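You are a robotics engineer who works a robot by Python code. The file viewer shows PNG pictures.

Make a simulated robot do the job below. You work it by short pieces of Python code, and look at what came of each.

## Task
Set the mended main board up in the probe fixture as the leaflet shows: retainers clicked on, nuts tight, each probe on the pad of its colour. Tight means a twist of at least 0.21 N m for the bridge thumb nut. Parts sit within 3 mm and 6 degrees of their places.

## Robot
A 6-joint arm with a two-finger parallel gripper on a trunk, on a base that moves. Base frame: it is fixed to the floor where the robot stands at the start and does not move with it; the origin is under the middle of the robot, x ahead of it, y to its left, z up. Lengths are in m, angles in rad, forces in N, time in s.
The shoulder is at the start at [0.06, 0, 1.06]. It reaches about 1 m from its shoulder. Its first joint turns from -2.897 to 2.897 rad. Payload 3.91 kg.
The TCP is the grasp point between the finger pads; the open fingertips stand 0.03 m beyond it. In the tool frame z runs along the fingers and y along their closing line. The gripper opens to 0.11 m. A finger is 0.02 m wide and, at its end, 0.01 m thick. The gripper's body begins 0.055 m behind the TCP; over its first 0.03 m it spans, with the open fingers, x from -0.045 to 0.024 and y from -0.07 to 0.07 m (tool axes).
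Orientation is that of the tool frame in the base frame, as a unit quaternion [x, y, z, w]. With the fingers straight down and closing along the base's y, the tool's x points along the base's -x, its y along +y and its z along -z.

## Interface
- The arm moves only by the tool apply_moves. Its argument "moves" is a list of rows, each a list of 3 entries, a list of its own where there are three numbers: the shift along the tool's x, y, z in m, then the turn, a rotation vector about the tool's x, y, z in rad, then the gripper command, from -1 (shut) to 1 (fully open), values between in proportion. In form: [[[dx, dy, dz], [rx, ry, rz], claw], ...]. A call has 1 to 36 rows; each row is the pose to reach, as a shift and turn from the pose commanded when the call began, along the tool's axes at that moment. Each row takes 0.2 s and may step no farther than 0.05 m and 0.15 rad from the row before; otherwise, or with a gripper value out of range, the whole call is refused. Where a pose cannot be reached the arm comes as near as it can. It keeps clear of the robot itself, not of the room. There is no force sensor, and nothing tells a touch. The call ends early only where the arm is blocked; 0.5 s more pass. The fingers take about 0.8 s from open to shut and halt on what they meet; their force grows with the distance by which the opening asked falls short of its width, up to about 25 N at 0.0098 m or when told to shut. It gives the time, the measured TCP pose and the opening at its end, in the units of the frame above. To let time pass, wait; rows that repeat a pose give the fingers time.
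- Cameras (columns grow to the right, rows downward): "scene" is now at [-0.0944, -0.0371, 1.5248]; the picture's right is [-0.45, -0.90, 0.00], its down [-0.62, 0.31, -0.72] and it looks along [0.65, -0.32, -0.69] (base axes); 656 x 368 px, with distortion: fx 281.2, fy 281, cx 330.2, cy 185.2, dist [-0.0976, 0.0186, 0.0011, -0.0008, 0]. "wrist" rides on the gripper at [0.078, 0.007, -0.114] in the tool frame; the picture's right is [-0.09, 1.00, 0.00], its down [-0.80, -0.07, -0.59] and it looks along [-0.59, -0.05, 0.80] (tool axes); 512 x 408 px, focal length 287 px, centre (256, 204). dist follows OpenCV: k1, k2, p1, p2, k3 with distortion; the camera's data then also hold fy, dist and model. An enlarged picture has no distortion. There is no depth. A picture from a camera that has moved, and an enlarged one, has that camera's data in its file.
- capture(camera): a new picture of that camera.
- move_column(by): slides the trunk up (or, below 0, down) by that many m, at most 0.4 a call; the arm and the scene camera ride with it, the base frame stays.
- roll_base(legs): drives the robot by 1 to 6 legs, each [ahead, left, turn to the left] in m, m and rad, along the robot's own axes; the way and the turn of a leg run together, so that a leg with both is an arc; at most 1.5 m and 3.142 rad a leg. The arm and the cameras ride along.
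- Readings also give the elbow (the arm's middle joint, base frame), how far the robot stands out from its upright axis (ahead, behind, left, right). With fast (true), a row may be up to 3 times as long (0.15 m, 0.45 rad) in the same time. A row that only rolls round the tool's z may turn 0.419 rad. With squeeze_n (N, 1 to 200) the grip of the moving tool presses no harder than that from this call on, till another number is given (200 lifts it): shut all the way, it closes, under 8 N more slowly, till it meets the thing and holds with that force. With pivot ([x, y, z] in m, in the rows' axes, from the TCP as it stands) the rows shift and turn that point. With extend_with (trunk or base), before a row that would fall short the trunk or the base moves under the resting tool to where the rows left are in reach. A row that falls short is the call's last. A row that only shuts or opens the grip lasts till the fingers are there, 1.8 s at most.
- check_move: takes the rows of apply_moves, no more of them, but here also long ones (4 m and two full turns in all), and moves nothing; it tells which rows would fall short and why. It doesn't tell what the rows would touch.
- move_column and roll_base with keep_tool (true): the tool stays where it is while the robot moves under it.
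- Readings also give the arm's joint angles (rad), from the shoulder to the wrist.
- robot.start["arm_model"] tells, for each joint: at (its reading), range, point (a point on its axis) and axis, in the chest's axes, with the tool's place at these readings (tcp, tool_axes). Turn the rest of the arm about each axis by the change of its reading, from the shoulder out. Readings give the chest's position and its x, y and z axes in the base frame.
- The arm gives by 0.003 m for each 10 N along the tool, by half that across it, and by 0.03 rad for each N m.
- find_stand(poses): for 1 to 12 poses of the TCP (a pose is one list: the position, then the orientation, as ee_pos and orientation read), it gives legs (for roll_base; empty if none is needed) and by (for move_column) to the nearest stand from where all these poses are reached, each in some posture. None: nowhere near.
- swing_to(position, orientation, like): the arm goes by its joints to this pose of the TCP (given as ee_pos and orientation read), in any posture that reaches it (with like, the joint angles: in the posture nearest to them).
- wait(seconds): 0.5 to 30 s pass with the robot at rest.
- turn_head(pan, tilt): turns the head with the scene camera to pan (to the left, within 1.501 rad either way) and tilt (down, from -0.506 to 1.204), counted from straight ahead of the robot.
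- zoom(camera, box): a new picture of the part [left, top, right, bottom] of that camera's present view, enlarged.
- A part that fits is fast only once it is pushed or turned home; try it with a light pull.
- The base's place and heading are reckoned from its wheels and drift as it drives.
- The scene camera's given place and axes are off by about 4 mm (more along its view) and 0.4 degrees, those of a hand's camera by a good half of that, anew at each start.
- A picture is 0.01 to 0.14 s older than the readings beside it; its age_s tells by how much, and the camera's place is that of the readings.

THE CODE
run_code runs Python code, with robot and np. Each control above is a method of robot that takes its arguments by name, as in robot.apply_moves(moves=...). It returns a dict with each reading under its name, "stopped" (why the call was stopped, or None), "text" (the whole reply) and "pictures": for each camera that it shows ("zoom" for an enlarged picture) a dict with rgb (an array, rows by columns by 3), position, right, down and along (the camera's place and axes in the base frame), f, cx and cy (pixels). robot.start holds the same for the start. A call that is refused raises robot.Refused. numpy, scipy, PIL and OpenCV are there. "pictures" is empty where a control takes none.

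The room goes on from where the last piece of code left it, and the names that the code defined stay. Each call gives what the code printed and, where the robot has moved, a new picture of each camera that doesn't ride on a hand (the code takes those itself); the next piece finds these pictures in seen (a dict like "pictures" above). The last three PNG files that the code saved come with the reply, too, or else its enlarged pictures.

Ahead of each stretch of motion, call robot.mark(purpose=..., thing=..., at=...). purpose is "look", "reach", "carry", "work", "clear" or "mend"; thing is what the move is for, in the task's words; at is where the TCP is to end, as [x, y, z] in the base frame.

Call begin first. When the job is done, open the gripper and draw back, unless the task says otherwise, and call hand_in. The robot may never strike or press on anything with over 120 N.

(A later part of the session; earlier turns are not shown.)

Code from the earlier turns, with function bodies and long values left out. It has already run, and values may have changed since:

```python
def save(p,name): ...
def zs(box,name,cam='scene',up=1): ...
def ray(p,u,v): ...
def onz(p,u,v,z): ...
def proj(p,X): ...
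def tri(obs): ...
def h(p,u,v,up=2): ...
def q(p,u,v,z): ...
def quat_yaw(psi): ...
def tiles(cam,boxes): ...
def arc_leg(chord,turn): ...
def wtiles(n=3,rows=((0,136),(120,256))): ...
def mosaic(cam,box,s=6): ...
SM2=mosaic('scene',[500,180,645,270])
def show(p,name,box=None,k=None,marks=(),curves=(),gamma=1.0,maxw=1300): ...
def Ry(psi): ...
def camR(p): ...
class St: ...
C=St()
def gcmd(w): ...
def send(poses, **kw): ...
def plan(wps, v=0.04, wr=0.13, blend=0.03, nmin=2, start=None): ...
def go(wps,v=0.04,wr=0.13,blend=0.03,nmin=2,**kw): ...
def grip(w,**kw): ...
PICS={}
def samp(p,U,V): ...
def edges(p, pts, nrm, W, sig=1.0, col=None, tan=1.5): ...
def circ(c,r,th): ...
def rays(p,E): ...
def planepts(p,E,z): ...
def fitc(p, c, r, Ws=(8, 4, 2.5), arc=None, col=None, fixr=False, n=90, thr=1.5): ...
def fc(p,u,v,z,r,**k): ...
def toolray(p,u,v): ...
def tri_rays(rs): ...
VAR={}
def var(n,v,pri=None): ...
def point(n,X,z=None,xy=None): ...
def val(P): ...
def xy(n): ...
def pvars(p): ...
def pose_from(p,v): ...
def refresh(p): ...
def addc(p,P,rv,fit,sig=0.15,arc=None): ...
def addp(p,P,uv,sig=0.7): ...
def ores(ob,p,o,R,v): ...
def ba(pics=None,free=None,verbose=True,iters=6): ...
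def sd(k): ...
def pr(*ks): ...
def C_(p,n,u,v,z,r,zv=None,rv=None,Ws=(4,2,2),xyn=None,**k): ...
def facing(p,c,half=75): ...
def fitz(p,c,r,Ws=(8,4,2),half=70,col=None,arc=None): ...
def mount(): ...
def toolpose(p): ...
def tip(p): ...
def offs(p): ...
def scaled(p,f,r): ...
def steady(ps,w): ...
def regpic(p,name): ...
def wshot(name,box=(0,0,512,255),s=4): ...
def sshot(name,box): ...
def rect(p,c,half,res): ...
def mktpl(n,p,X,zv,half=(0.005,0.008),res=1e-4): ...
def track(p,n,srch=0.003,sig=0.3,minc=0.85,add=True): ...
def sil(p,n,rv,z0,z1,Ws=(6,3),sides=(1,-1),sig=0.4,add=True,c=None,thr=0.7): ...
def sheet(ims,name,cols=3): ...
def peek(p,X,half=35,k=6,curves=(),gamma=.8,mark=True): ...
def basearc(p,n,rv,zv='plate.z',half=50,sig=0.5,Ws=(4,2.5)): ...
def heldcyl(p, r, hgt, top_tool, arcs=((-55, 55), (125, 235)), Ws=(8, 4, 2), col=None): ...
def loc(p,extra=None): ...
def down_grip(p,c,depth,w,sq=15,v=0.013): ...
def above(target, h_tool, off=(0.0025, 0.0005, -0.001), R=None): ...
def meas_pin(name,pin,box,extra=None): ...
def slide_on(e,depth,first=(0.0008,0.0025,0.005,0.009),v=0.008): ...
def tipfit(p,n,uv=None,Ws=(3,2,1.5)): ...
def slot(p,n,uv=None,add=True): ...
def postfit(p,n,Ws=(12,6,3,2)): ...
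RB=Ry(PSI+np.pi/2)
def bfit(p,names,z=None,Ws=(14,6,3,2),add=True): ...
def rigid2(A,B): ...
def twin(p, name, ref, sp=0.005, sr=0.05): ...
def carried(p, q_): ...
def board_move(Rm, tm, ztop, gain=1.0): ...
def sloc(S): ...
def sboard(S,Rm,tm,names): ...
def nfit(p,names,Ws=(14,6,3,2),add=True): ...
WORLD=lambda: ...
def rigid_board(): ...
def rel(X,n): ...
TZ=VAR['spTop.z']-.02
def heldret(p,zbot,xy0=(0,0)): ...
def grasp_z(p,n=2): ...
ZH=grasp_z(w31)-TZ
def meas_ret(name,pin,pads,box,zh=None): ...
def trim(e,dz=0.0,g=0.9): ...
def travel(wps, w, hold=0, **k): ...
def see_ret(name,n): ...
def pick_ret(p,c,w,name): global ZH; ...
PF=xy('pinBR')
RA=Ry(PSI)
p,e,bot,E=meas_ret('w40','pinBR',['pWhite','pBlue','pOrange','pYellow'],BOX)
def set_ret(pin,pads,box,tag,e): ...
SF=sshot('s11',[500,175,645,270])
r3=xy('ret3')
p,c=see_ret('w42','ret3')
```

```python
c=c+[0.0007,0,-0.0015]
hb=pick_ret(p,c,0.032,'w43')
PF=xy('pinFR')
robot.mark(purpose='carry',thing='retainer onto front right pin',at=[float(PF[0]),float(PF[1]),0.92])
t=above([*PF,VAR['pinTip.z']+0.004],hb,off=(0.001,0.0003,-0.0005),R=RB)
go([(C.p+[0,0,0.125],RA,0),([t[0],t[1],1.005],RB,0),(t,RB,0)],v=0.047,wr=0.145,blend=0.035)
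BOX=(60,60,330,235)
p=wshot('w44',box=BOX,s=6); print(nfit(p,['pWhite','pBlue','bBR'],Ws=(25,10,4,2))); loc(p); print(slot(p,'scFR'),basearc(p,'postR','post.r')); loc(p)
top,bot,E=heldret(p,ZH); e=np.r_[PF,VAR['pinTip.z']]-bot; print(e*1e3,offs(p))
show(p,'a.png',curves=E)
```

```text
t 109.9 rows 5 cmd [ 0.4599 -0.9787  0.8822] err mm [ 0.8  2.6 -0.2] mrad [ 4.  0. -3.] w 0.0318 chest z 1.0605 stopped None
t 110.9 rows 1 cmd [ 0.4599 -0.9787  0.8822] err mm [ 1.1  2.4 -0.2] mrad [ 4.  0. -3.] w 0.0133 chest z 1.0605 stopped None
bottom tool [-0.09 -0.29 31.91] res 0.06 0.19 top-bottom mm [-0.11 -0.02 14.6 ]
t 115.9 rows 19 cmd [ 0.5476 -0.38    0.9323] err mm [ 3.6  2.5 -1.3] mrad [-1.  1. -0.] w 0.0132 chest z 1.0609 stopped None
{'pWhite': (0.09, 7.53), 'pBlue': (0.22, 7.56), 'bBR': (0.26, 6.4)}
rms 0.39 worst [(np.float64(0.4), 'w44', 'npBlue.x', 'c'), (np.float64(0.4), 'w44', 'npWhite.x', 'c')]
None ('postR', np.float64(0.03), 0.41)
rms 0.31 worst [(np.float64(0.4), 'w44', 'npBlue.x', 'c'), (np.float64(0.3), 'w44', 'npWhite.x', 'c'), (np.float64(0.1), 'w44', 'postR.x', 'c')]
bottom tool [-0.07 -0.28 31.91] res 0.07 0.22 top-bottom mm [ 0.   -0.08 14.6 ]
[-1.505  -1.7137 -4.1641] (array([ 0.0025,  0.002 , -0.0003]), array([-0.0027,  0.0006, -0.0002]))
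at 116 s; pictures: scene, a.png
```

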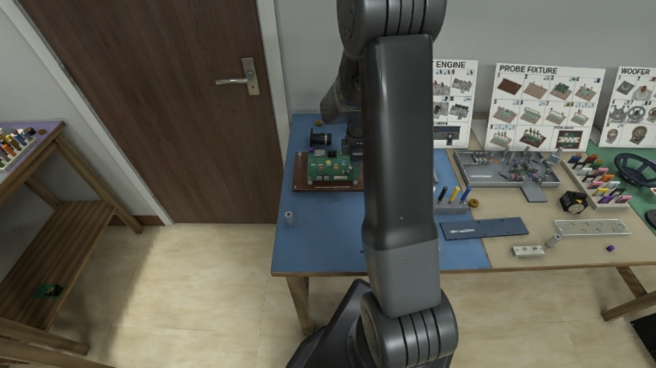

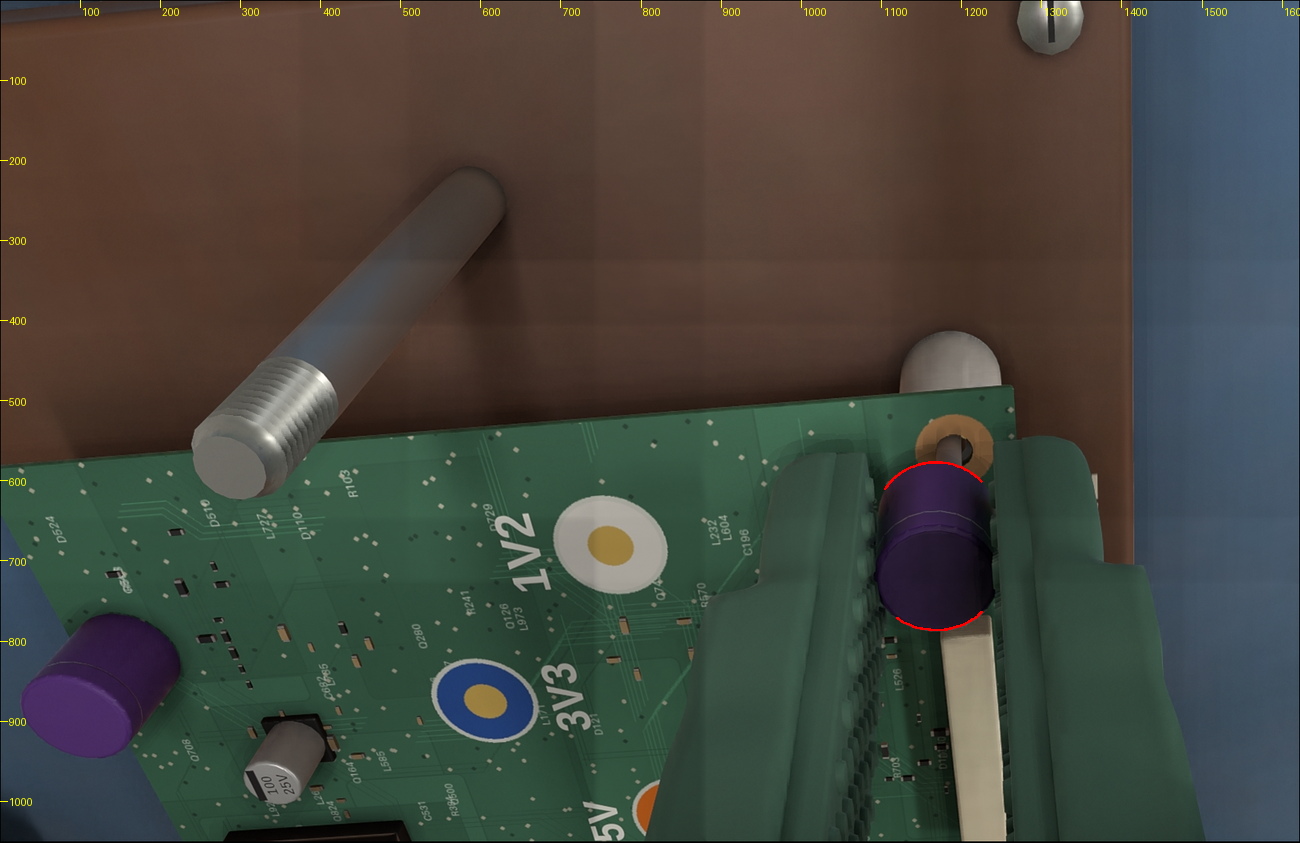

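```python
ZH=0.0322
EXTRA=[None]
def meas_ret(name,pin,pads,box,zh=None):
    p=wshot(name,box=box,s=6); print(nfit(p,pads,Ws=(22,8,3,2))); loc(p)
    if EXTRA[0]: print(EXTRA[0](p)); loc(p)
    top,bot,E=heldret(p,zh or ZH); e=np.r_[xy(pin),VAR['pinTip.z']]-bot
    print('pin-bottom',e*1e3,'gap to board',round((bot[2]-VAR['board.z'])*1e3,2),offs(p)); return p,e,bot,E
print(postfit(p,'postR')); loc(p); top,bot,E=heldret(p,ZH); e=np.r_[PF,VAR['pinTip.z']]-bot; print(e*1e3)
EXTRA[0]=lambda p:(postfit(p,'postR'),slot(p,'scFR'))
seat,gap=set_ret('pinFR',['pBlue','pWhite'],(20,40,330,235),'w45',e)
```

```text
('postR', 0.15, np.float64(2.979))
rms 0.42 worst [(np.float64(0.6), 'w44', 'npWhite.x', 'c'), (np.float64(0.5), 'w44', 'npBlue.x', 'c'), (np.float64(0.4), 'w44', 'postR.x', 'c'), (np.float64(0.2), 'w44', 'postR.x', 'c')]
bottom tool [-0.21 -0.29 32.2 ] res 0.07 0.21 top-bottom mm [-0.01 -0.05 14.6 ]
[-1.57   -2.0711 -3.3886]
t 116.5 rows 1 cmd [ 0.5462 -0.3819  0.9304] err mm [ 2.6  1.6 -0.8] mrad [-1.  1. -0.] w 0.0132 chest z 1.0609 stopped None
{'pBlue': (0.19, 7.57), 'pWhite': (0.1, 7.53)}
rms 0.46 worst [(np.float64(0.5), 'w45_0', 'npWhite.x', 'c'), (np.float64(0.4), 'w45_0', 'npBlue.x', 'c')]
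(('postR', 0.18, np.float64(2.969)), ('scFR', array([1529.9563,  176.5839]), 0.81))
rms 0.59 worst [(np.float64(0.9), 'w45_0', 'scFR.x', 'p'), (np.float64(0.5), 'w45_0', 'npWhite.x', 'c'), (np.float64(0.5), 'w45_0', 'npBlue.x', 'c'), (np.float64(0.2), 'w45_0', 'postR.x', 'c')]
bottom tool [-0.21 -0.3  32.2 ] res 0.09 0.22 top-bottom mm [-0.01 -0.05 14.6 ]
pin-bottom [ 0.4814  0.049  -1.5327] gap to board 11.89 (array([ 0.0019,  0.002 , -0.0008]), array([ 0.0005, -0.0006, -0.0012]))
t 118.0 rows 6 cmd [ 0.5466 -0.3818  0.917 ] err mm [2.5 1.8 0.9] mrad [ 1. -1. -0.] w 0.0132 chest z 1.061 stopped None
{'pBlue': (0.21, 7.63), 'pWhite': (0.11, 7.6)}
rms 0.43 worst [(np.float64(0.4), 'w45_s', 'npBlue.x', 'c'), (np.float64(0.4), 'w45_s', 'npWhite.x', 'c')]
(('postR', 0.17, np.float64(2.975)), ('scFR', array([1543.3588,  202.9571]), 0.82))
rms 0.53 worst [(np.float64(0.7), 'w45_s', 'scFR.x', 'p'), (np.float64(0.6), 'w45_s', 'npWhite.x', 'c'), (np.float64(0.5), 'w45_s', 'npBlue.x', 'c'), (np.float64(0.1), 'w45_s', 'postR.x', 'c')]
bottom tool [-0.21 -0.28 32.2 ] res 0.09 0.21 top-bottom mm [-0.02 -0.09 14.6 ]
pin-bottom [ 0.064  -0.0892 10.4361] gap to board -0.08 (array([0.002 , 0.0021, 0.0006]), array([ 0.0047, -0.0049, -0.0001]))
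t 119.7 rows 6 cmd [ 0.5466 -0.3818  0.9205] err mm [ 2.   1.8 -1.1] mrad [ 4. -1. -0.] w 0.0132 chest z 1.0595 stopped None
{'pBlue': (0.22, 7.67), 'pWhite': (0.1, 7.64)}
rms 0.41 worst [(np.float64(0.6), 'w45_p', 'npBlue.x', 'c'), (np.float64(0.1), 'w45_p', 'npWhite.x', 'c')]
(('postR', 0.2, np.float64(2.982)), ('scFR', array([1541.6195,  205.607 ]), 0.83))
rms 0.52 worst [(np.float64(0.6), 'w45_p', 'npWhite.x', 'c'), (np.float64(0.6), 'w45_p', 'scFR.x', 'p'), (np.float64(0.5), 'w45_p', 'npBlue.x', 'c'), (np.float64(0.3), 'w45_p', 'postR.x', 'c')]
bottom tool [-0.38 -0.24 32.2 ] res 0.12 0.21 top-bottom mm [ 0.06 -0.06 14.6 ]
pin-bottom [0.144  0.3511 8.9043] gap to board 1.46 (array([ 0.0019,  0.0015, -0.0013]), array([ 0.0064, -0.0041, -0.0012]))
at 120 s; pictures: scene, a.png
```

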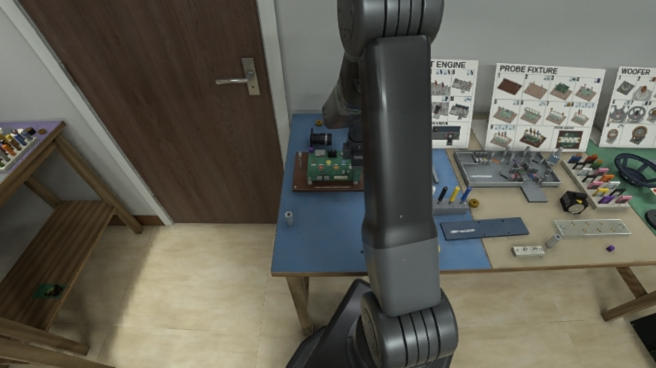

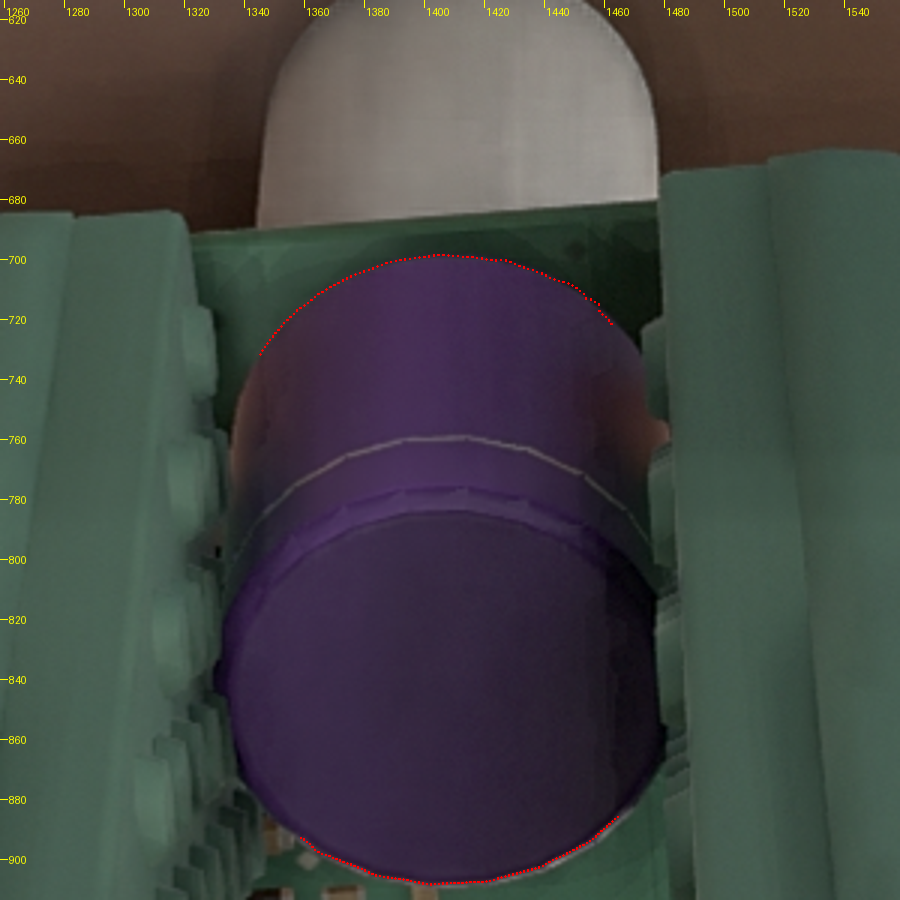

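```python
robot.mark(purpose='mend',thing='retainer on front right pin',at=[float(PF[0]),float(PF[1]),0.917])
send([(seat+[0,0,z],C.R,0) for z in (0.006,0.011,0.0135)])
BOX=(20,40,330,235)
ZH=0.0320
p,e,bot,E=meas_ret('w46','pinFR',['pBlue','pWhite'],BOX)
def press_ret(pin,pads,box,tag,e,bot,over=0.008):
    p0=C.p+[e[0]*.8,e[1]*.8,0]; D=bot[2]-VAR['board.z']; seat=p0-[0,0,D]
    send([(p0-[0,0,z],C.R,0) for z in (0.0008,0.003,0.006,0.009,D,D+0.003,D+over*.75,D+over)])
    p,e,bot,E=meas_ret(tag+'_s',pin,pads,box)
    if bot[2]-VAR['board.z']>0.003: peek(p,bot,150,3,E,mark=False).save('a.png'); raise RuntimeError('not seated')
    send([(seat-[0,0,z],C.R,0) for z in (0.003,-0.0005,-0.002)])
    p,e,bot,E=meas_ret(tag+'_p',pin,pads,box)
    peek(p,bot,150,3,E,mark=False).save('a.png')
    return seat,bot[2]-VAR['board.z']
if np.linalg.norm(e[:2])<1e-3: seat,gap=press_ret('pinFR',['pBlue','pWhite'],BOX,'w47',e,bot)
```

```text
t 120.7 rows 3 cmd [ 0.5466 -0.3818  0.932 ] err mm [ 0.7 -0.4 -1.9] mrad [-1.  1. -0.] w 0.0132 chest z 1.0615 stopped None
{'pBlue': (0.23, 7.62), 'pWhite': (0.1, 7.6)}
rms 0.47 worst [(np.float64(0.6), 'w46', 'npBlue.x', 'c'), (np.float64(0.2), 'w46', 'npWhite.x', 'c')]
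(('postR', 0.16, np.float64(2.986)), ('scFR', array([1518.29  ,  204.1103]), 0.83))
rms 0.45 worst [(np.float64(0.6), 'w46', 'npWhite.x', 'c'), (np.float64(0.5), 'w46', 'npBlue.x', 'c'), (np.float64(0.3), 'w46', 'scFR.x', 'p'), (np.float64(0.3), 'w46', 'postR.x', 'c')]
bottom tool [-0.32 -0.25 32.  ] res 0.07 0.16 top-bottom mm [ 0.06 -0.06 14.6 ]
pin-bottom [ 1.659   2.5449 -2.3148] gap to board 12.68 (array([ 0.0004, -0.0006, -0.0018]), array([ 0.0001, -0.0011, -0.0018]))
at 121 s; pictures: scene, 797_zoom.png, 798_zoom.png, 799_zoom.png
```

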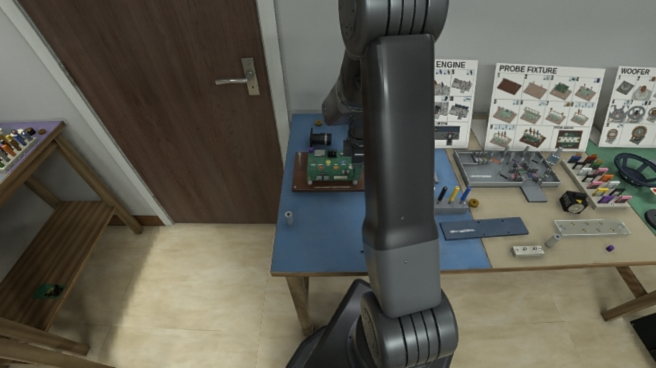

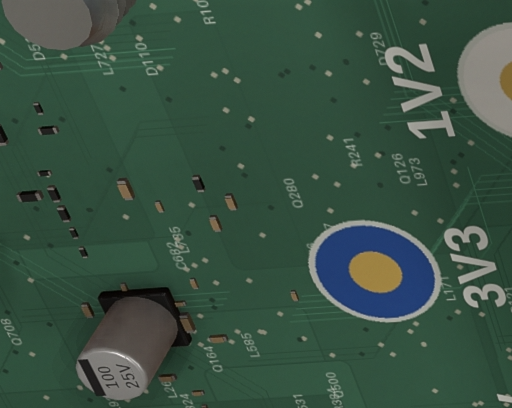

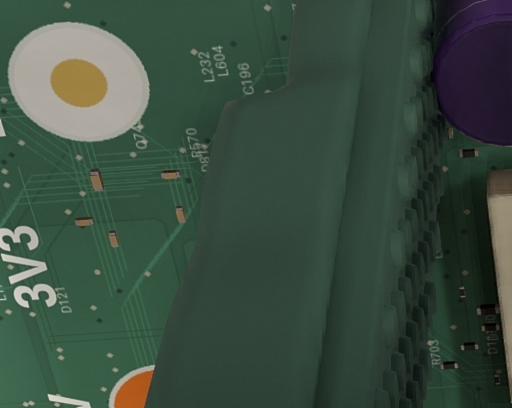

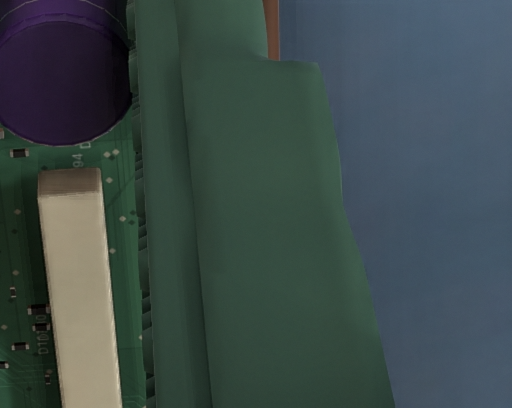

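```python
for k in range(3):
    trim(e,min(0,e[2]+0.0015))
    p,e,bot,E=meas_ret('w46_%d'%k,'pinFR',['pBlue','pWhite'],BOX)
    if np.linalg.norm(e[:2])<0.95e-3: break
if np.linalg.norm(e[:2])<1e-3: seat,gap=press_ret('pinFR',['pBlue','pWhite'],BOX,'w47',e,bot)
```

```text
t 121.2 rows 1 cmd [ 0.5481 -0.3795  0.9312] err mm [ 0.3 -0.3 -0.9] mrad [-1.  1. -0.] w 0.0132 chest z 1.0615 stopped None
{'pBlue': (0.22, 7.63), 'pWhite': (0.09, 7.6)}
rms 0.44 worst [(np.float64(0.5), 'w46_0', 'npBlue.x', 'c'), (np.float64(0.3), 'w46_0', 'npWhite.x', 'c')]
(('postR', 0.17, np.float64(2.978)), ('scFR', array([1532.2482,  173.1181]), 0.81))
rms 0.48 worst [(np.float64(0.6), 'w46_0', 'scFR.x', 'p'), (np.float64(0.6), 'w46_0', 'npBlue.x', 'c'), (np.float64(0.5), 'w46_0', 'npWhite.x', 'c'), (np.float64(0.2), 'w46_0', 'postR.x', 'c')]
bottom tool [-0.32 -0.25 32.  ] res 0.14 0.15 top-bottom mm [ 0.06 -0.07 14.6 ]
pin-bottom [ 0.3572 -0.3318 -1.6179] gap to board 11.98 (array([ 0.0002, -0.0001, -0.0017]), array([ 0.    , -0.0009, -0.0022]))
t 123.1 rows 8 cmd [ 0.5484 -0.3798  0.9112] err mm [0.4 0.2 4.4] mrad [-3. -6. -0.] w 0.0133 chest z 1.0605 stopped None
{'pBlue': (0.23, 7.59), 'pWhite': (0.1, 7.56)}
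rms 0.4 worst [(np.float64(0.5), 'w47_s', 'npBlue.x', 'c'), (np.float64(0.2), 'w47_s', 'npWhite.x', 'c')]
(('postR', 0.19, np.float64(2.982)), ('scFR', array([1547.0348,  204.6303]), 0.82))
rms 0.52 worst [(np.float64(0.6), 'w47_s', 'npWhite.x', 'c'), (np.float64(0.6), 'w47_s', 'scFR.x', 'p'), (np.float64(0.5), 'w47_s', 'npBlue.x', 'c'), (np.float64(0.3), 'w47_s', 'postR.x', 'c')]
bottom tool [-1.15 -0.36 32.  ] res 0.11 0.16 top-bottom mm [-0.01  0.32 14.6 ]
pin-bottom [-0.1166 -1.4641 12.8107] gap to board -2.45 (array([0.0003, 0.0005, 0.0039]), array([ 0.0001, -0.0064, -0.0004]))
t 124.0 rows 3 cmd [ 0.5484 -0.3798  0.9212] err mm [0.7 0.9 0.6] mrad [-3.  3. -2.] w 0.0131 chest z 1.0597 stopped None
{'pBlue': (0.21, 7.64), 'pWhite': (0.1, 7.61)}
rms 0.4 worst [(np.float64(0.5), 'w47_p', 'npBlue.x', 'c'), (np.float64(0.2), 'w47_p', 'npWhite.x', 'c')]
(('postR', 0.23, np.float64(2.978)), ('scFR', array([1542.7542,  184.7758]), 0.82))
rms 0.45 worst [(np.float64(0.6), 'w47_p', 'scFR.x', 'p'), (np.float64(0.5), 'w47_p', 'npBlue.x', 'c'), (np.float64(0.5), 'w47_p', 'npWhite.x', 'c'), (np.float64(0.1), 'w47_p', 'postR.x', 'c')]
bottom tool [-1.15 -0.39 32.  ] res 0.12 0.19 top-bottom mm [ 0.03  0.36 14.6 ]
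pin-bottom [-0.1614 -1.8646  7.0142] gap to board 3.35 (array([ 0.0004,  0.0009, -0.0003]), array([-0.0003, -0.0003, -0.0012]))
at 124 s; pictures: scene, a.png
```

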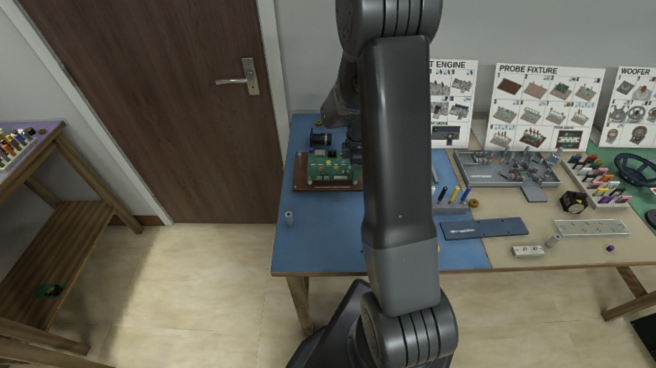

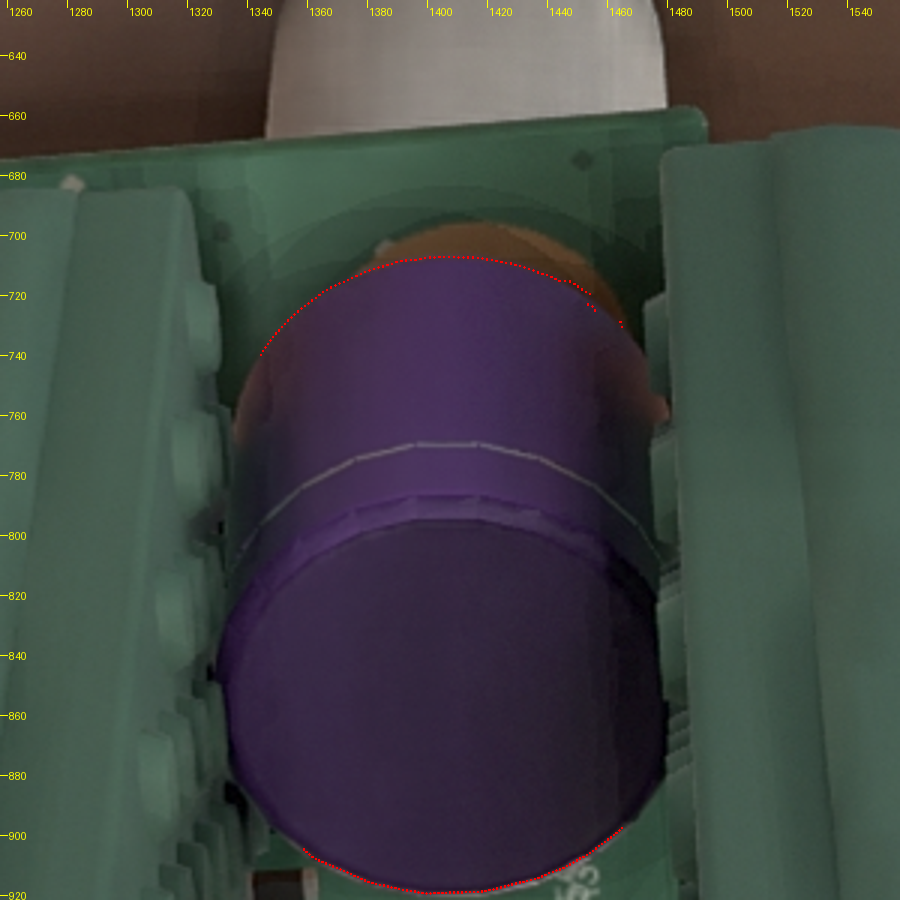

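```python
grip(0.022)
def ret_on_pin(name,pin,pads,box):
    p=wshot(name,box=box,s=6); nfit(p,pads,Ws=(22,8,3,2)); loc(p)
    if EXTRA[0]: EXTRA[0](p); loc(p)
    o,R=toolpose(p); a0=np.degrees(np.arctan2(*R.apply([1,0,0])[1::-1])); X=[*xy(pin),VAR['board.z']]
    fb=fitc(p,X,.007,Ws=(25,10,4,2),arc=[(a0-55,a0+55)],fixr=True,col=(-.3,1,-.3),thr=.5)
    ft=fitc(p,fb['c']+[0,0,.0146],.00688,Ws=(8,4,2),arc=[(a0+135,a0+225)],fixr=True,col=(-.3,1,-.3),thr=.5)
    vx=-R.apply([1,0,0]); k=((X-p['position'])@vx)/(p['position'][2]-X[2])
    print('apparent height of rim mm',round((fb['c']-X)@vx/k*1e3,2),'of top',round((ft['c']-X)@vx/k*1e3,2),'side',np.round((fb['c']-X)@R.apply([0,1,0])*1e3,2),'tips above board',round((tip(p)[2]-X[2])*1e3,2),offs(p))
    peek(p,X,150,3,[fb['E'],ft['E']],mark=False).save('a.png'); return p,(fb['c']-X)@vx/k
p,g_=ret_on_pin('w48','pinFR',['pBlue','pWhite'],BOX)
for nm,pin in [('w35','pinBL'),('w37','pinBL'),('w41_s','pinBR'),('w41_p','pinBR'),('w45_s','pinFR'),('w45_p','pinFR'),('w47_s','pinFR'),('w47_p','pinFR')]:
    pp=PICS[nm]; o,R=toolpose(pp); a0=np.degrees(np.arctan2(*R.apply([1,0,0])[1::-1])); X=np.r_[xy(pin),VAR['board.z']]
    fb=fitc(pp,X,.007,Ws=(30,10,4,2),arc=[(a0-55,a0+55)],fixr=True,col=(-.3,1,-.3),thr=.5); vx=-R.apply([1,0,0]); k=((X-pp['position'])@vx)/(pp['position'][2]-X[2])
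    print(nm,round((fb['c']-X)@vx/k*1e3,2),'tips',round((tip(pp)[2]-X[2])*1e3,2))
```

```text
t 124.8 rows 1 cmd [ 0.5484 -0.3798  0.9212] err mm [1.  0.5 1. ] mrad [-3.  3. -2.] w 0.022 chest z 1.0598 stopped None
rms 0.4 worst [(np.float64(0.5), 'w48', 'npBlue.x', 'c'), (np.float64(0.3), 'w48', 'npWhite.x', 'c')]
rms 0.44 worst [(np.float64(0.5), 'w48', 'scFR.x', 'p'), (np.float64(0.5), 'w48', 'npWhite.x', 'c'), (np.float64(0.5), 'w48', 'npBlue.x', 'c'), (np.float64(0.2), 'w48', 'postR.x', 'c')]
apparent height of rim mm 1.4 of top 1.59 side 0.29 tips above board 5.71 (array([0.0006, 0.0005, 0.    ]), array([-0.0009,  0.0012, -0.0012]))
w35 0.69 tips 3.48
w37 0.69 tips 3.53
w41_s 0.99 tips 4.95
w41_p 0.68 tips 3.99
w45_s -1.98 tips 2.12
w45_p -1.91 tips 3.66
w47_s 0.39 tips -0.45
w47_p -1.99 tips 5.35
at 125 s; pictures: scene, a.png
```

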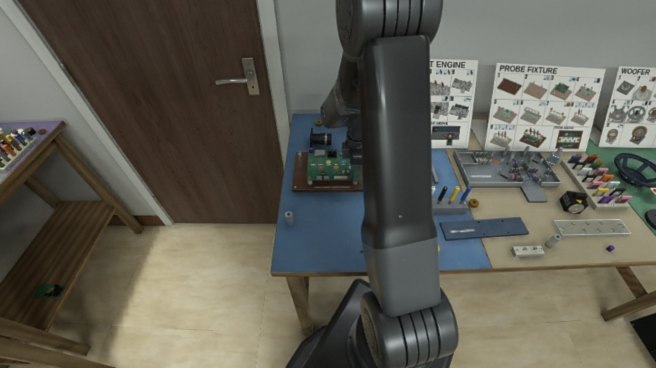

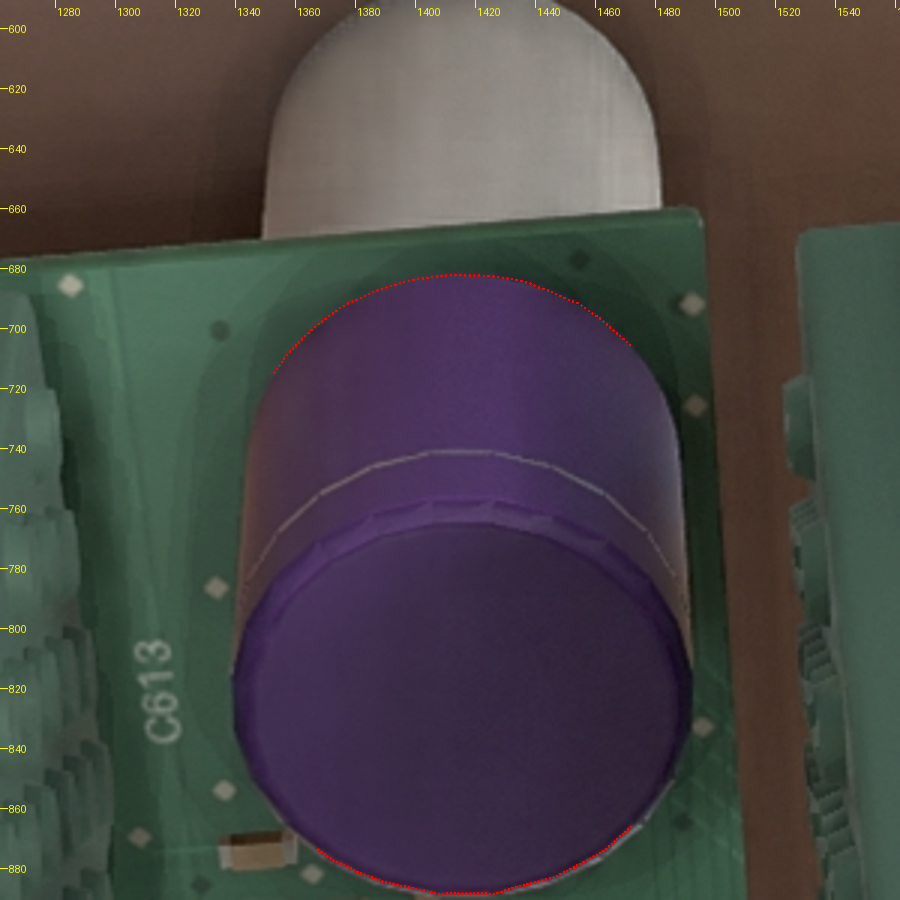

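```python
grip(0.0,squeeze_n=25)
p0=C.p.copy()
robot.mark(purpose='work',thing='press retainer home and try it',at=[float(PF[0]),float(PF[1]),0.916])
send([(p0-[0,0,z],C.R,0) for z in (0.002,0.0045,0.006)])
p,g1=ret_on_pin('w49','pinFR',['pBlue','pWhite'],BOX)
send([(p0-[0,0,z],C.R,0) for z in (0.003,0.001)])
send([(p0+[0,0,z],C.R,0) for z in (-0.001,0.001,0.003)],squeeze_n=5)
p,g2=ret_on_pin('w50','pinFR',['pBlue','pWhite'],BOX)
```

```text
t 125.4 rows 1 cmd [ 0.5484 -0.3798  0.9212] err mm [1.  0.8 0.6] mrad [-6.  3.  1.] w 0.0129 chest z 1.0598 stopped None
t 126.2 rows 3 cmd [ 0.5484 -0.3798  0.9152] err mm [0.2 1.4 5.3] mrad [-6. -0.  1.] w 0.0129 chest z 1.0606 stopped None
rms 0.4 worst [(np.float64(0.5), 'w49', 'npBlue.x', 'c'), (np.float64(0.2), 'w49', 'npWhite.x', 'c')]
rms 0.52 worst [(np.float64(0.8), 'w49', 'scFR.x', 'p'), (np.float64(0.5), 'w49', 'npWhite.x', 'c'), (np.float64(0.5), 'w49', 'npBlue.x', 'c'), (np.float64(0.2), 'w49', 'postR.x', 'c')]
apparent height of rim mm 0.42 of top 0.2 side 0.04 tips above board 4.32 (array([0.0002, 0.0005, 0.0046]), array([-0.0026,  0.0004, -0.0008]))
t 126.9 rows 2 cmd [ 0.5484 -0.3798  0.9202] err mm [0.3 1.3 0.3] mrad [-4.  1.  1.] w 0.0129 chest z 1.0599 stopped None
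t 127.9 rows 3 cmd [ 0.5484 -0.3798  0.9242] err mm [ 1.   0.3 -1.1] mrad [-3.  6. -0.] w 0.0133 chest z 1.0602 stopped None
rms 0.45 worst [(np.float64(0.5), 'w50', 'npWhite.x', 'c'), (np.float64(0.4), 'w50', 'npBlue.x', 'c')]
rms 0.45 worst [(np.float64(0.6), 'w50', 'scFR.x', 'p'), (np.float64(0.5), 'w50', 'npWhite.x', 'c'), (np.float64(0.5), 'w50', 'npBlue.x', 'c'), (np.float64(0.2), 'w50', 'postR.x', 'c')]
apparent height of rim mm 1.91 of top 2.56 side -0.15 tips above board 7.04 (array([ 0.0003, -0.    , -0.0017]), array([ 0.0003,  0.0029, -0.0006]))
at 128 s; pictures: scene, a.png
```

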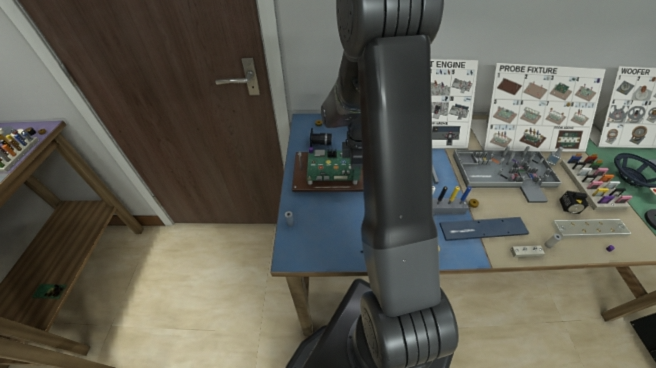

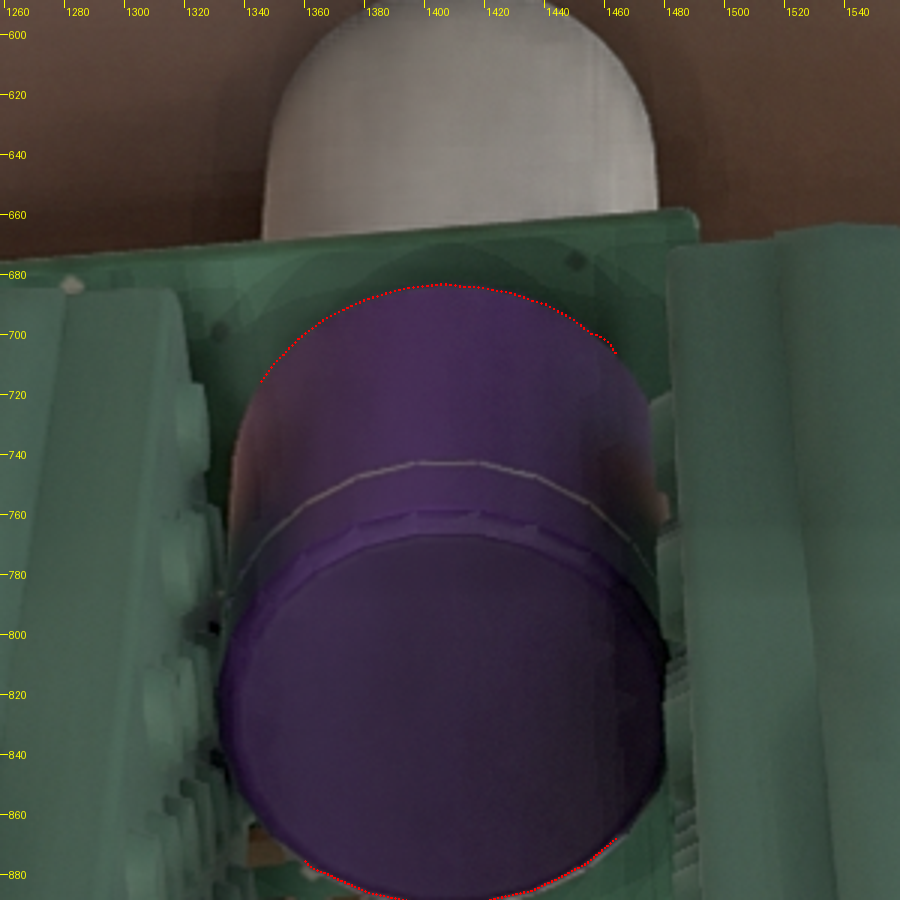

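```python
robot.mark(purpose='mend',thing='retainer on front right pin',at=[float(PF[0]),float(PF[1]),0.916])
p0=C.p.copy()
send([(p0+[0,0,z],C.R,0) for z in (0.003,0.011,0.019,0.022,0.018,0.013,0.012)],squeeze_n=25)
ZH=0.0350
p,e,bot,E=meas_ret('w51','pinFR',['pBlue','pWhite'],BOX)
peek(p,bot,150,3,E,mark=False).save('a.png')
```

```text
t 129.7 rows 7 cmd [ 0.5484 -0.3798  0.9362] err mm [ 0.7  1.1 -1. ] mrad [-4.  7. -2.] w 0.0129 chest z 1.0601 stopped None
{'pBlue': (0.2, 7.6), 'pWhite': (0.1, 7.58)}
rms 0.38 worst [(np.float64(0.5), 'w51', 'npBlue.x', 'c'), (np.float64(0.2), 'w51', 'npWhite.x', 'c')]
(('postR', 0.18, np.float64(2.979)), ('scFR', array([1529.6496,  150.5054]), 0.82))
rms 0.4 worst [(np.float64(0.5), 'w51', 'scFR.x', 'p'), (np.float64(0.5), 'w51', 'npBlue.x', 'c'), (np.float64(0.4), 'w51', 'npWhite.x', 'c'), (np.float64(0.1), 'w51', 'postR.x', 'c')]
bottom tool [-0.24 -0.33 35.  ] res 0.09 0.2 top-bottom mm [ 0.06 -0.   14.6 ]
pin-bottom [ 0.1614 -1.0913 -4.5295] gap to board 14.89 (array([ 0.0001,  0.001 , -0.0008]), array([-0.0009,  0.0047, -0.0009]))
at 130 s; pictures: scene, a.png
```

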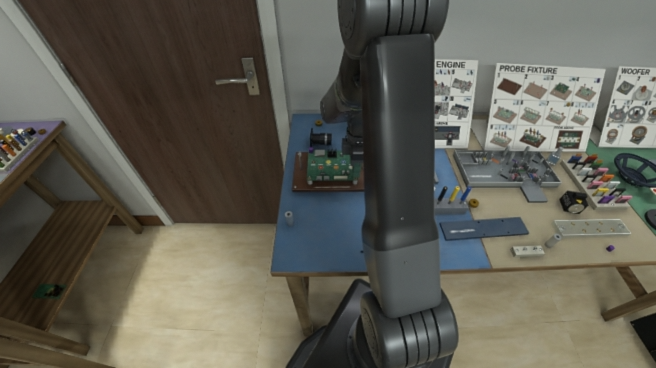

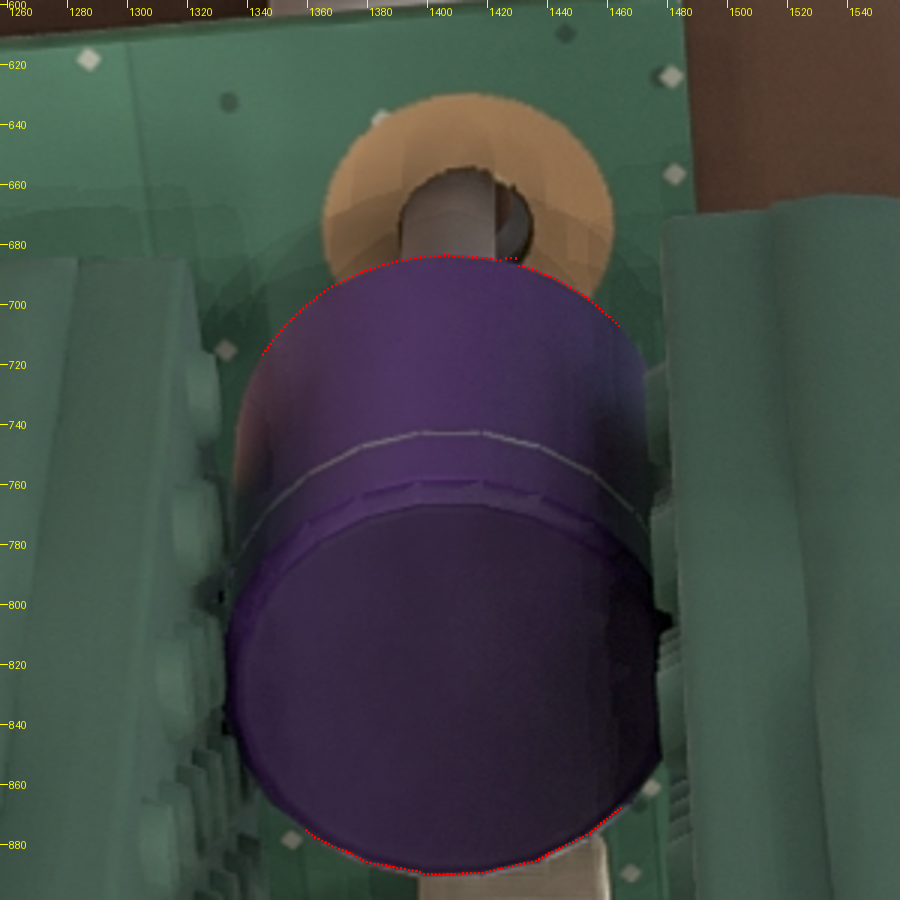

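```python
def bias(p,e): 
    vx=-toolpose(p)[1].apply([1,0,0]); return e+vx*0.00025*[1,1,0]
def press2(pin,pads,box,tag,e,bot,over=0.0058):
    p0=C.p+[e[0]*.8,e[1]*.8,0]; D=bot[2]-VAR['board.z']; seat=p0-[0,0,D]
    robot.mark(purpose='work',thing='press retainer home and try it',at=[float(x) for x in seat])
    send([(p0-[0,0,z],C.R,0) for z in (0.0008,0.003,0.006,0.009,D-0.0005,D+0.0025,D+over)],squeeze_n=25)
    p,g1=ret_on_pin(tag+'_s',pin,pads,box); t1=tip(p)[2]; dz=offs(p)[0][2]
    if t1-VAR['board.z']>ZH-0.03+0.003: raise RuntimeError('not seated')
    neutral=C.p+[0,0,dz+0.0006]
    send([(neutral-[0,0,z],C.R,0) for z in (0.002,0.0)])
    send([(neutral+[0,0,z],C.R,0) for z in (0.0,0.0015,0.003)],squeeze_n=5)
    p,g2=ret_on_pin(tag+'_p',pin,pads,box)
    print('retainer rose mm',round((g2-g1)*1e3,2),'hand rose',round((tip(p)[2]-t1)*1e3,2)); return neutral
e=bias(p,e)
for k in range(3):
    trim(e,min(0,e[2]+0.0015))
    p,e,bot,E=meas_ret('w52_%d'%k,'pinFR',['pBlue','pWhite'],BOX); e=bias(p,e)
    if np.linalg.norm(e[:2])<0.95e-3: break
if np.linalg.norm(e[:2])<1e-3: neutral=press2('pinFR',['pBlue','pWhite'],BOX,'w53',e,bot)
```

```text
t 130.2 rows 1 cmd [ 0.5485 -0.3806  0.9332] err mm [ 0.8  0.3 -0. ] mrad [-4.  7. -2.] w 0.0129 chest z 1.0601 stopped None
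{'pBlue': (0.2, 7.57), 'pWhite': (0.09, 7.54)}
rms 0.42 worst [(np.float64(0.4), 'w52_0', 'npBlue.x', 'c'), (np.float64(0.4), 'w52_0', 'npWhite.x', 'c')]
(('postR', 0.15, np.float64(2.974)), ('scFR', array([1534.0263,  175.1794]), 0.82))
rms 0.42 worst [(np.float64(0.5), 'w52_0', 'scFR.x', 'p'), (np.float64(0.5), 'w52_0', 'npWhite.x', 'c'), (np.float64(0.4), 'w52_0', 'npBlue.x', 'c'), (np.float64(0.1), 'w52_0', 'postR.x', 'c')]
bottom tool [-0.23 -0.33 35.  ] res 0.1 0.18 top-bottom mm [ 0.04 -0.01 14.6 ]
pin-bottom [-0.0862  0.6384 -2.0364] gap to board 12.4 (array([ 0.0002,  0.0001, -0.0003]), array([-0.0003,  0.0045, -0.0001]))
t 131.7 rows 7 cmd [ 0.5485 -0.3799  0.915 ] err mm [0.9 1.1 5.6] mrad [-6.  3.  1.] w 0.0128 chest z 1.0597 stopped None
rms 0.42 worst [(np.float64(0.5), 'w53_s', 'npBlue.x', 'c'), (np.float64(0.3), 'w53_s', 'npWhite.x', 'c')]
rms 0.47 worst [(np.float64(0.6), 'w53_s', 'scFR.x', 'p'), (np.float64(0.5), 'w53_s', 'npWhite.x', 'c'), (np.float64(0.5), 'w53_s', 'npBlue.x', 'c'), (np.float64(0.2), 'w53_s', 'postR.x', 'c')]
apparent height of rim mm 0.37 of top 0.12 side 0.03 tips above board 4.4 (array([0.0002, 0.0005, 0.0049]), array([-0.0018,  0.0014, -0.0002]))
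t 132.3 rows 2 cmd [ 0.5485 -0.3799  0.9205] err mm [1.  1.1 0.1] mrad [-4.  4.  1.] w 0.0128 chest z 1.0605 stopped None
t 133.0 rows 3 cmd [ 0.5485 -0.3799  0.9235] err mm [ 0.9  1.1 -2.9] mrad [-7.  1.  1.] w 0.0133 chest z 1.0605 stopped None
rms 0.41 worst [(np.float64(0.5), 'w53_p', 'npBlue.x', 'c'), (np.float64(0.3), 'w53_p', 'npWhite.x', 'c')]
rms 0.47 worst [(np.float64(0.6), 'w53_p', 'scFR.x', 'p'), (np.float64(0.5), 'w53_p', 'npWhite.x', 'c'), (np.float64(0.5), 'w53_p', 'npBlue.x', 'c'), (np.float64(0.1), 'w53_p', 'postR.x', 'c')]
apparent height of rim mm 0.4 of top 0.19 side 0.03 tips above board 4.44 (array([ 0.0002,  0.0006, -0.0036]), array([-0.0026,  0.    , -0.0009]))
retainer rose mm 0.04 hand rose 0.04
at 133 s; pictures: scene, a.png
```

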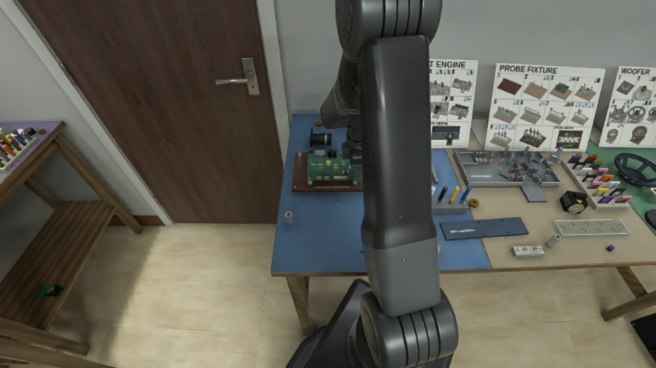

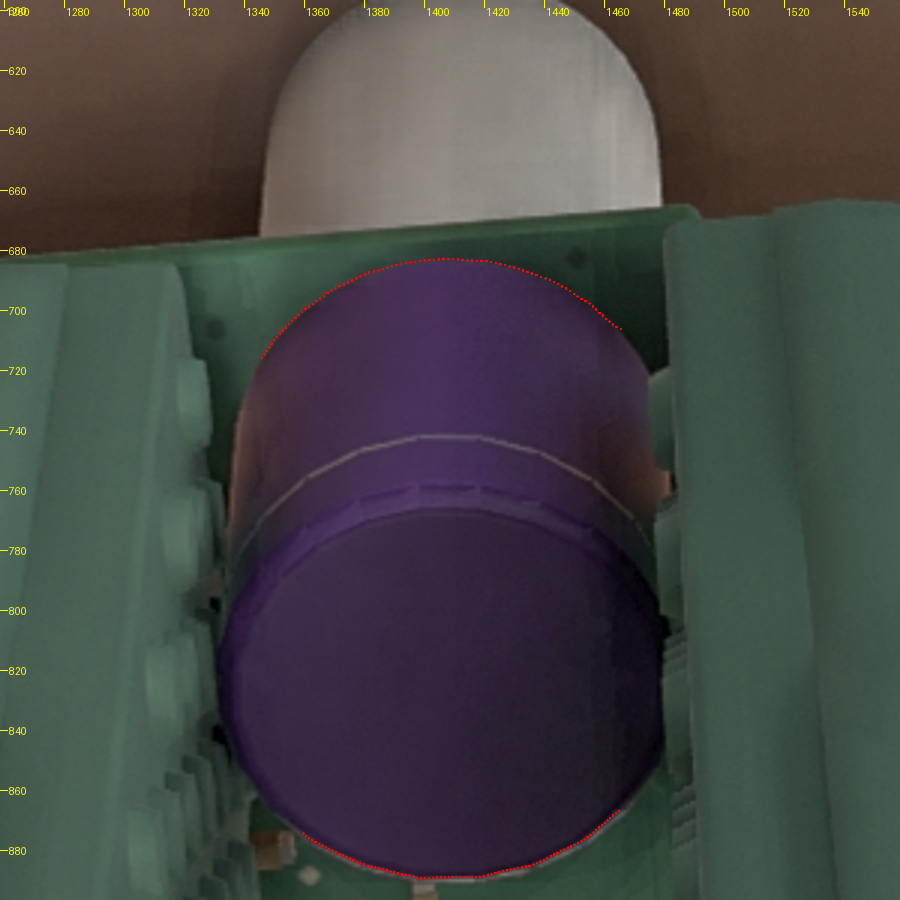

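```python
robot.mark(purpose='clear',thing='retainer',at=[float(PF[0]),float(PF[1]),1.0])
send([(neutral,RB,0.032)])
r4=xy('ret4'); R4=Ry(1.35)
robot.mark(purpose='reach',thing='retainer',at=[float(r4[0]),float(r4[1]),0.884])
travel([(C.p+[0,0,0.09],RB),([r4[0]-.001,r4[1],1.01],R4),([r4[0]-.001,r4[1],0.922],R4)],0.032,v=0.047,blend=0.04)
print(C.last['joint angles'])
p,c=see_ret('w54','ret4')
pw=wshot('w55',box=(0,0,300,255),s=5); show(pw,'a.png')
```

```text
t 133.6 rows 1 cmd [ 0.5485 -0.3799  0.9205] err mm [ 3.   2.  -0.6] mrad [-0.  3.  1.] w 0.0325 chest z 1.0607 stopped None
t 139.2 rows 22 cmd [ 0.3367 -1.1058  0.922 ] err mm [ 1.1  0.1 -1.2] mrad [ 3. -0.  3.] w 0.0325 chest z 1.0593 stopped None
[0.613, 1.168, 0.0, 0.679, 0.002, 1.293, -2.471]
ret4 [ 0.3386 -1.1057  0.8497] 0.05 0.22 [-0.0097  0.0491 14.6   ] from tip [ -0.3439   0.0411 -27.5082] (array([ 0.0022,  0.0001, -0.0001]), array([ 0.0012, -0.0026,  0.0012]))
at 139 s; pictures: scene, b.png, a.png
```

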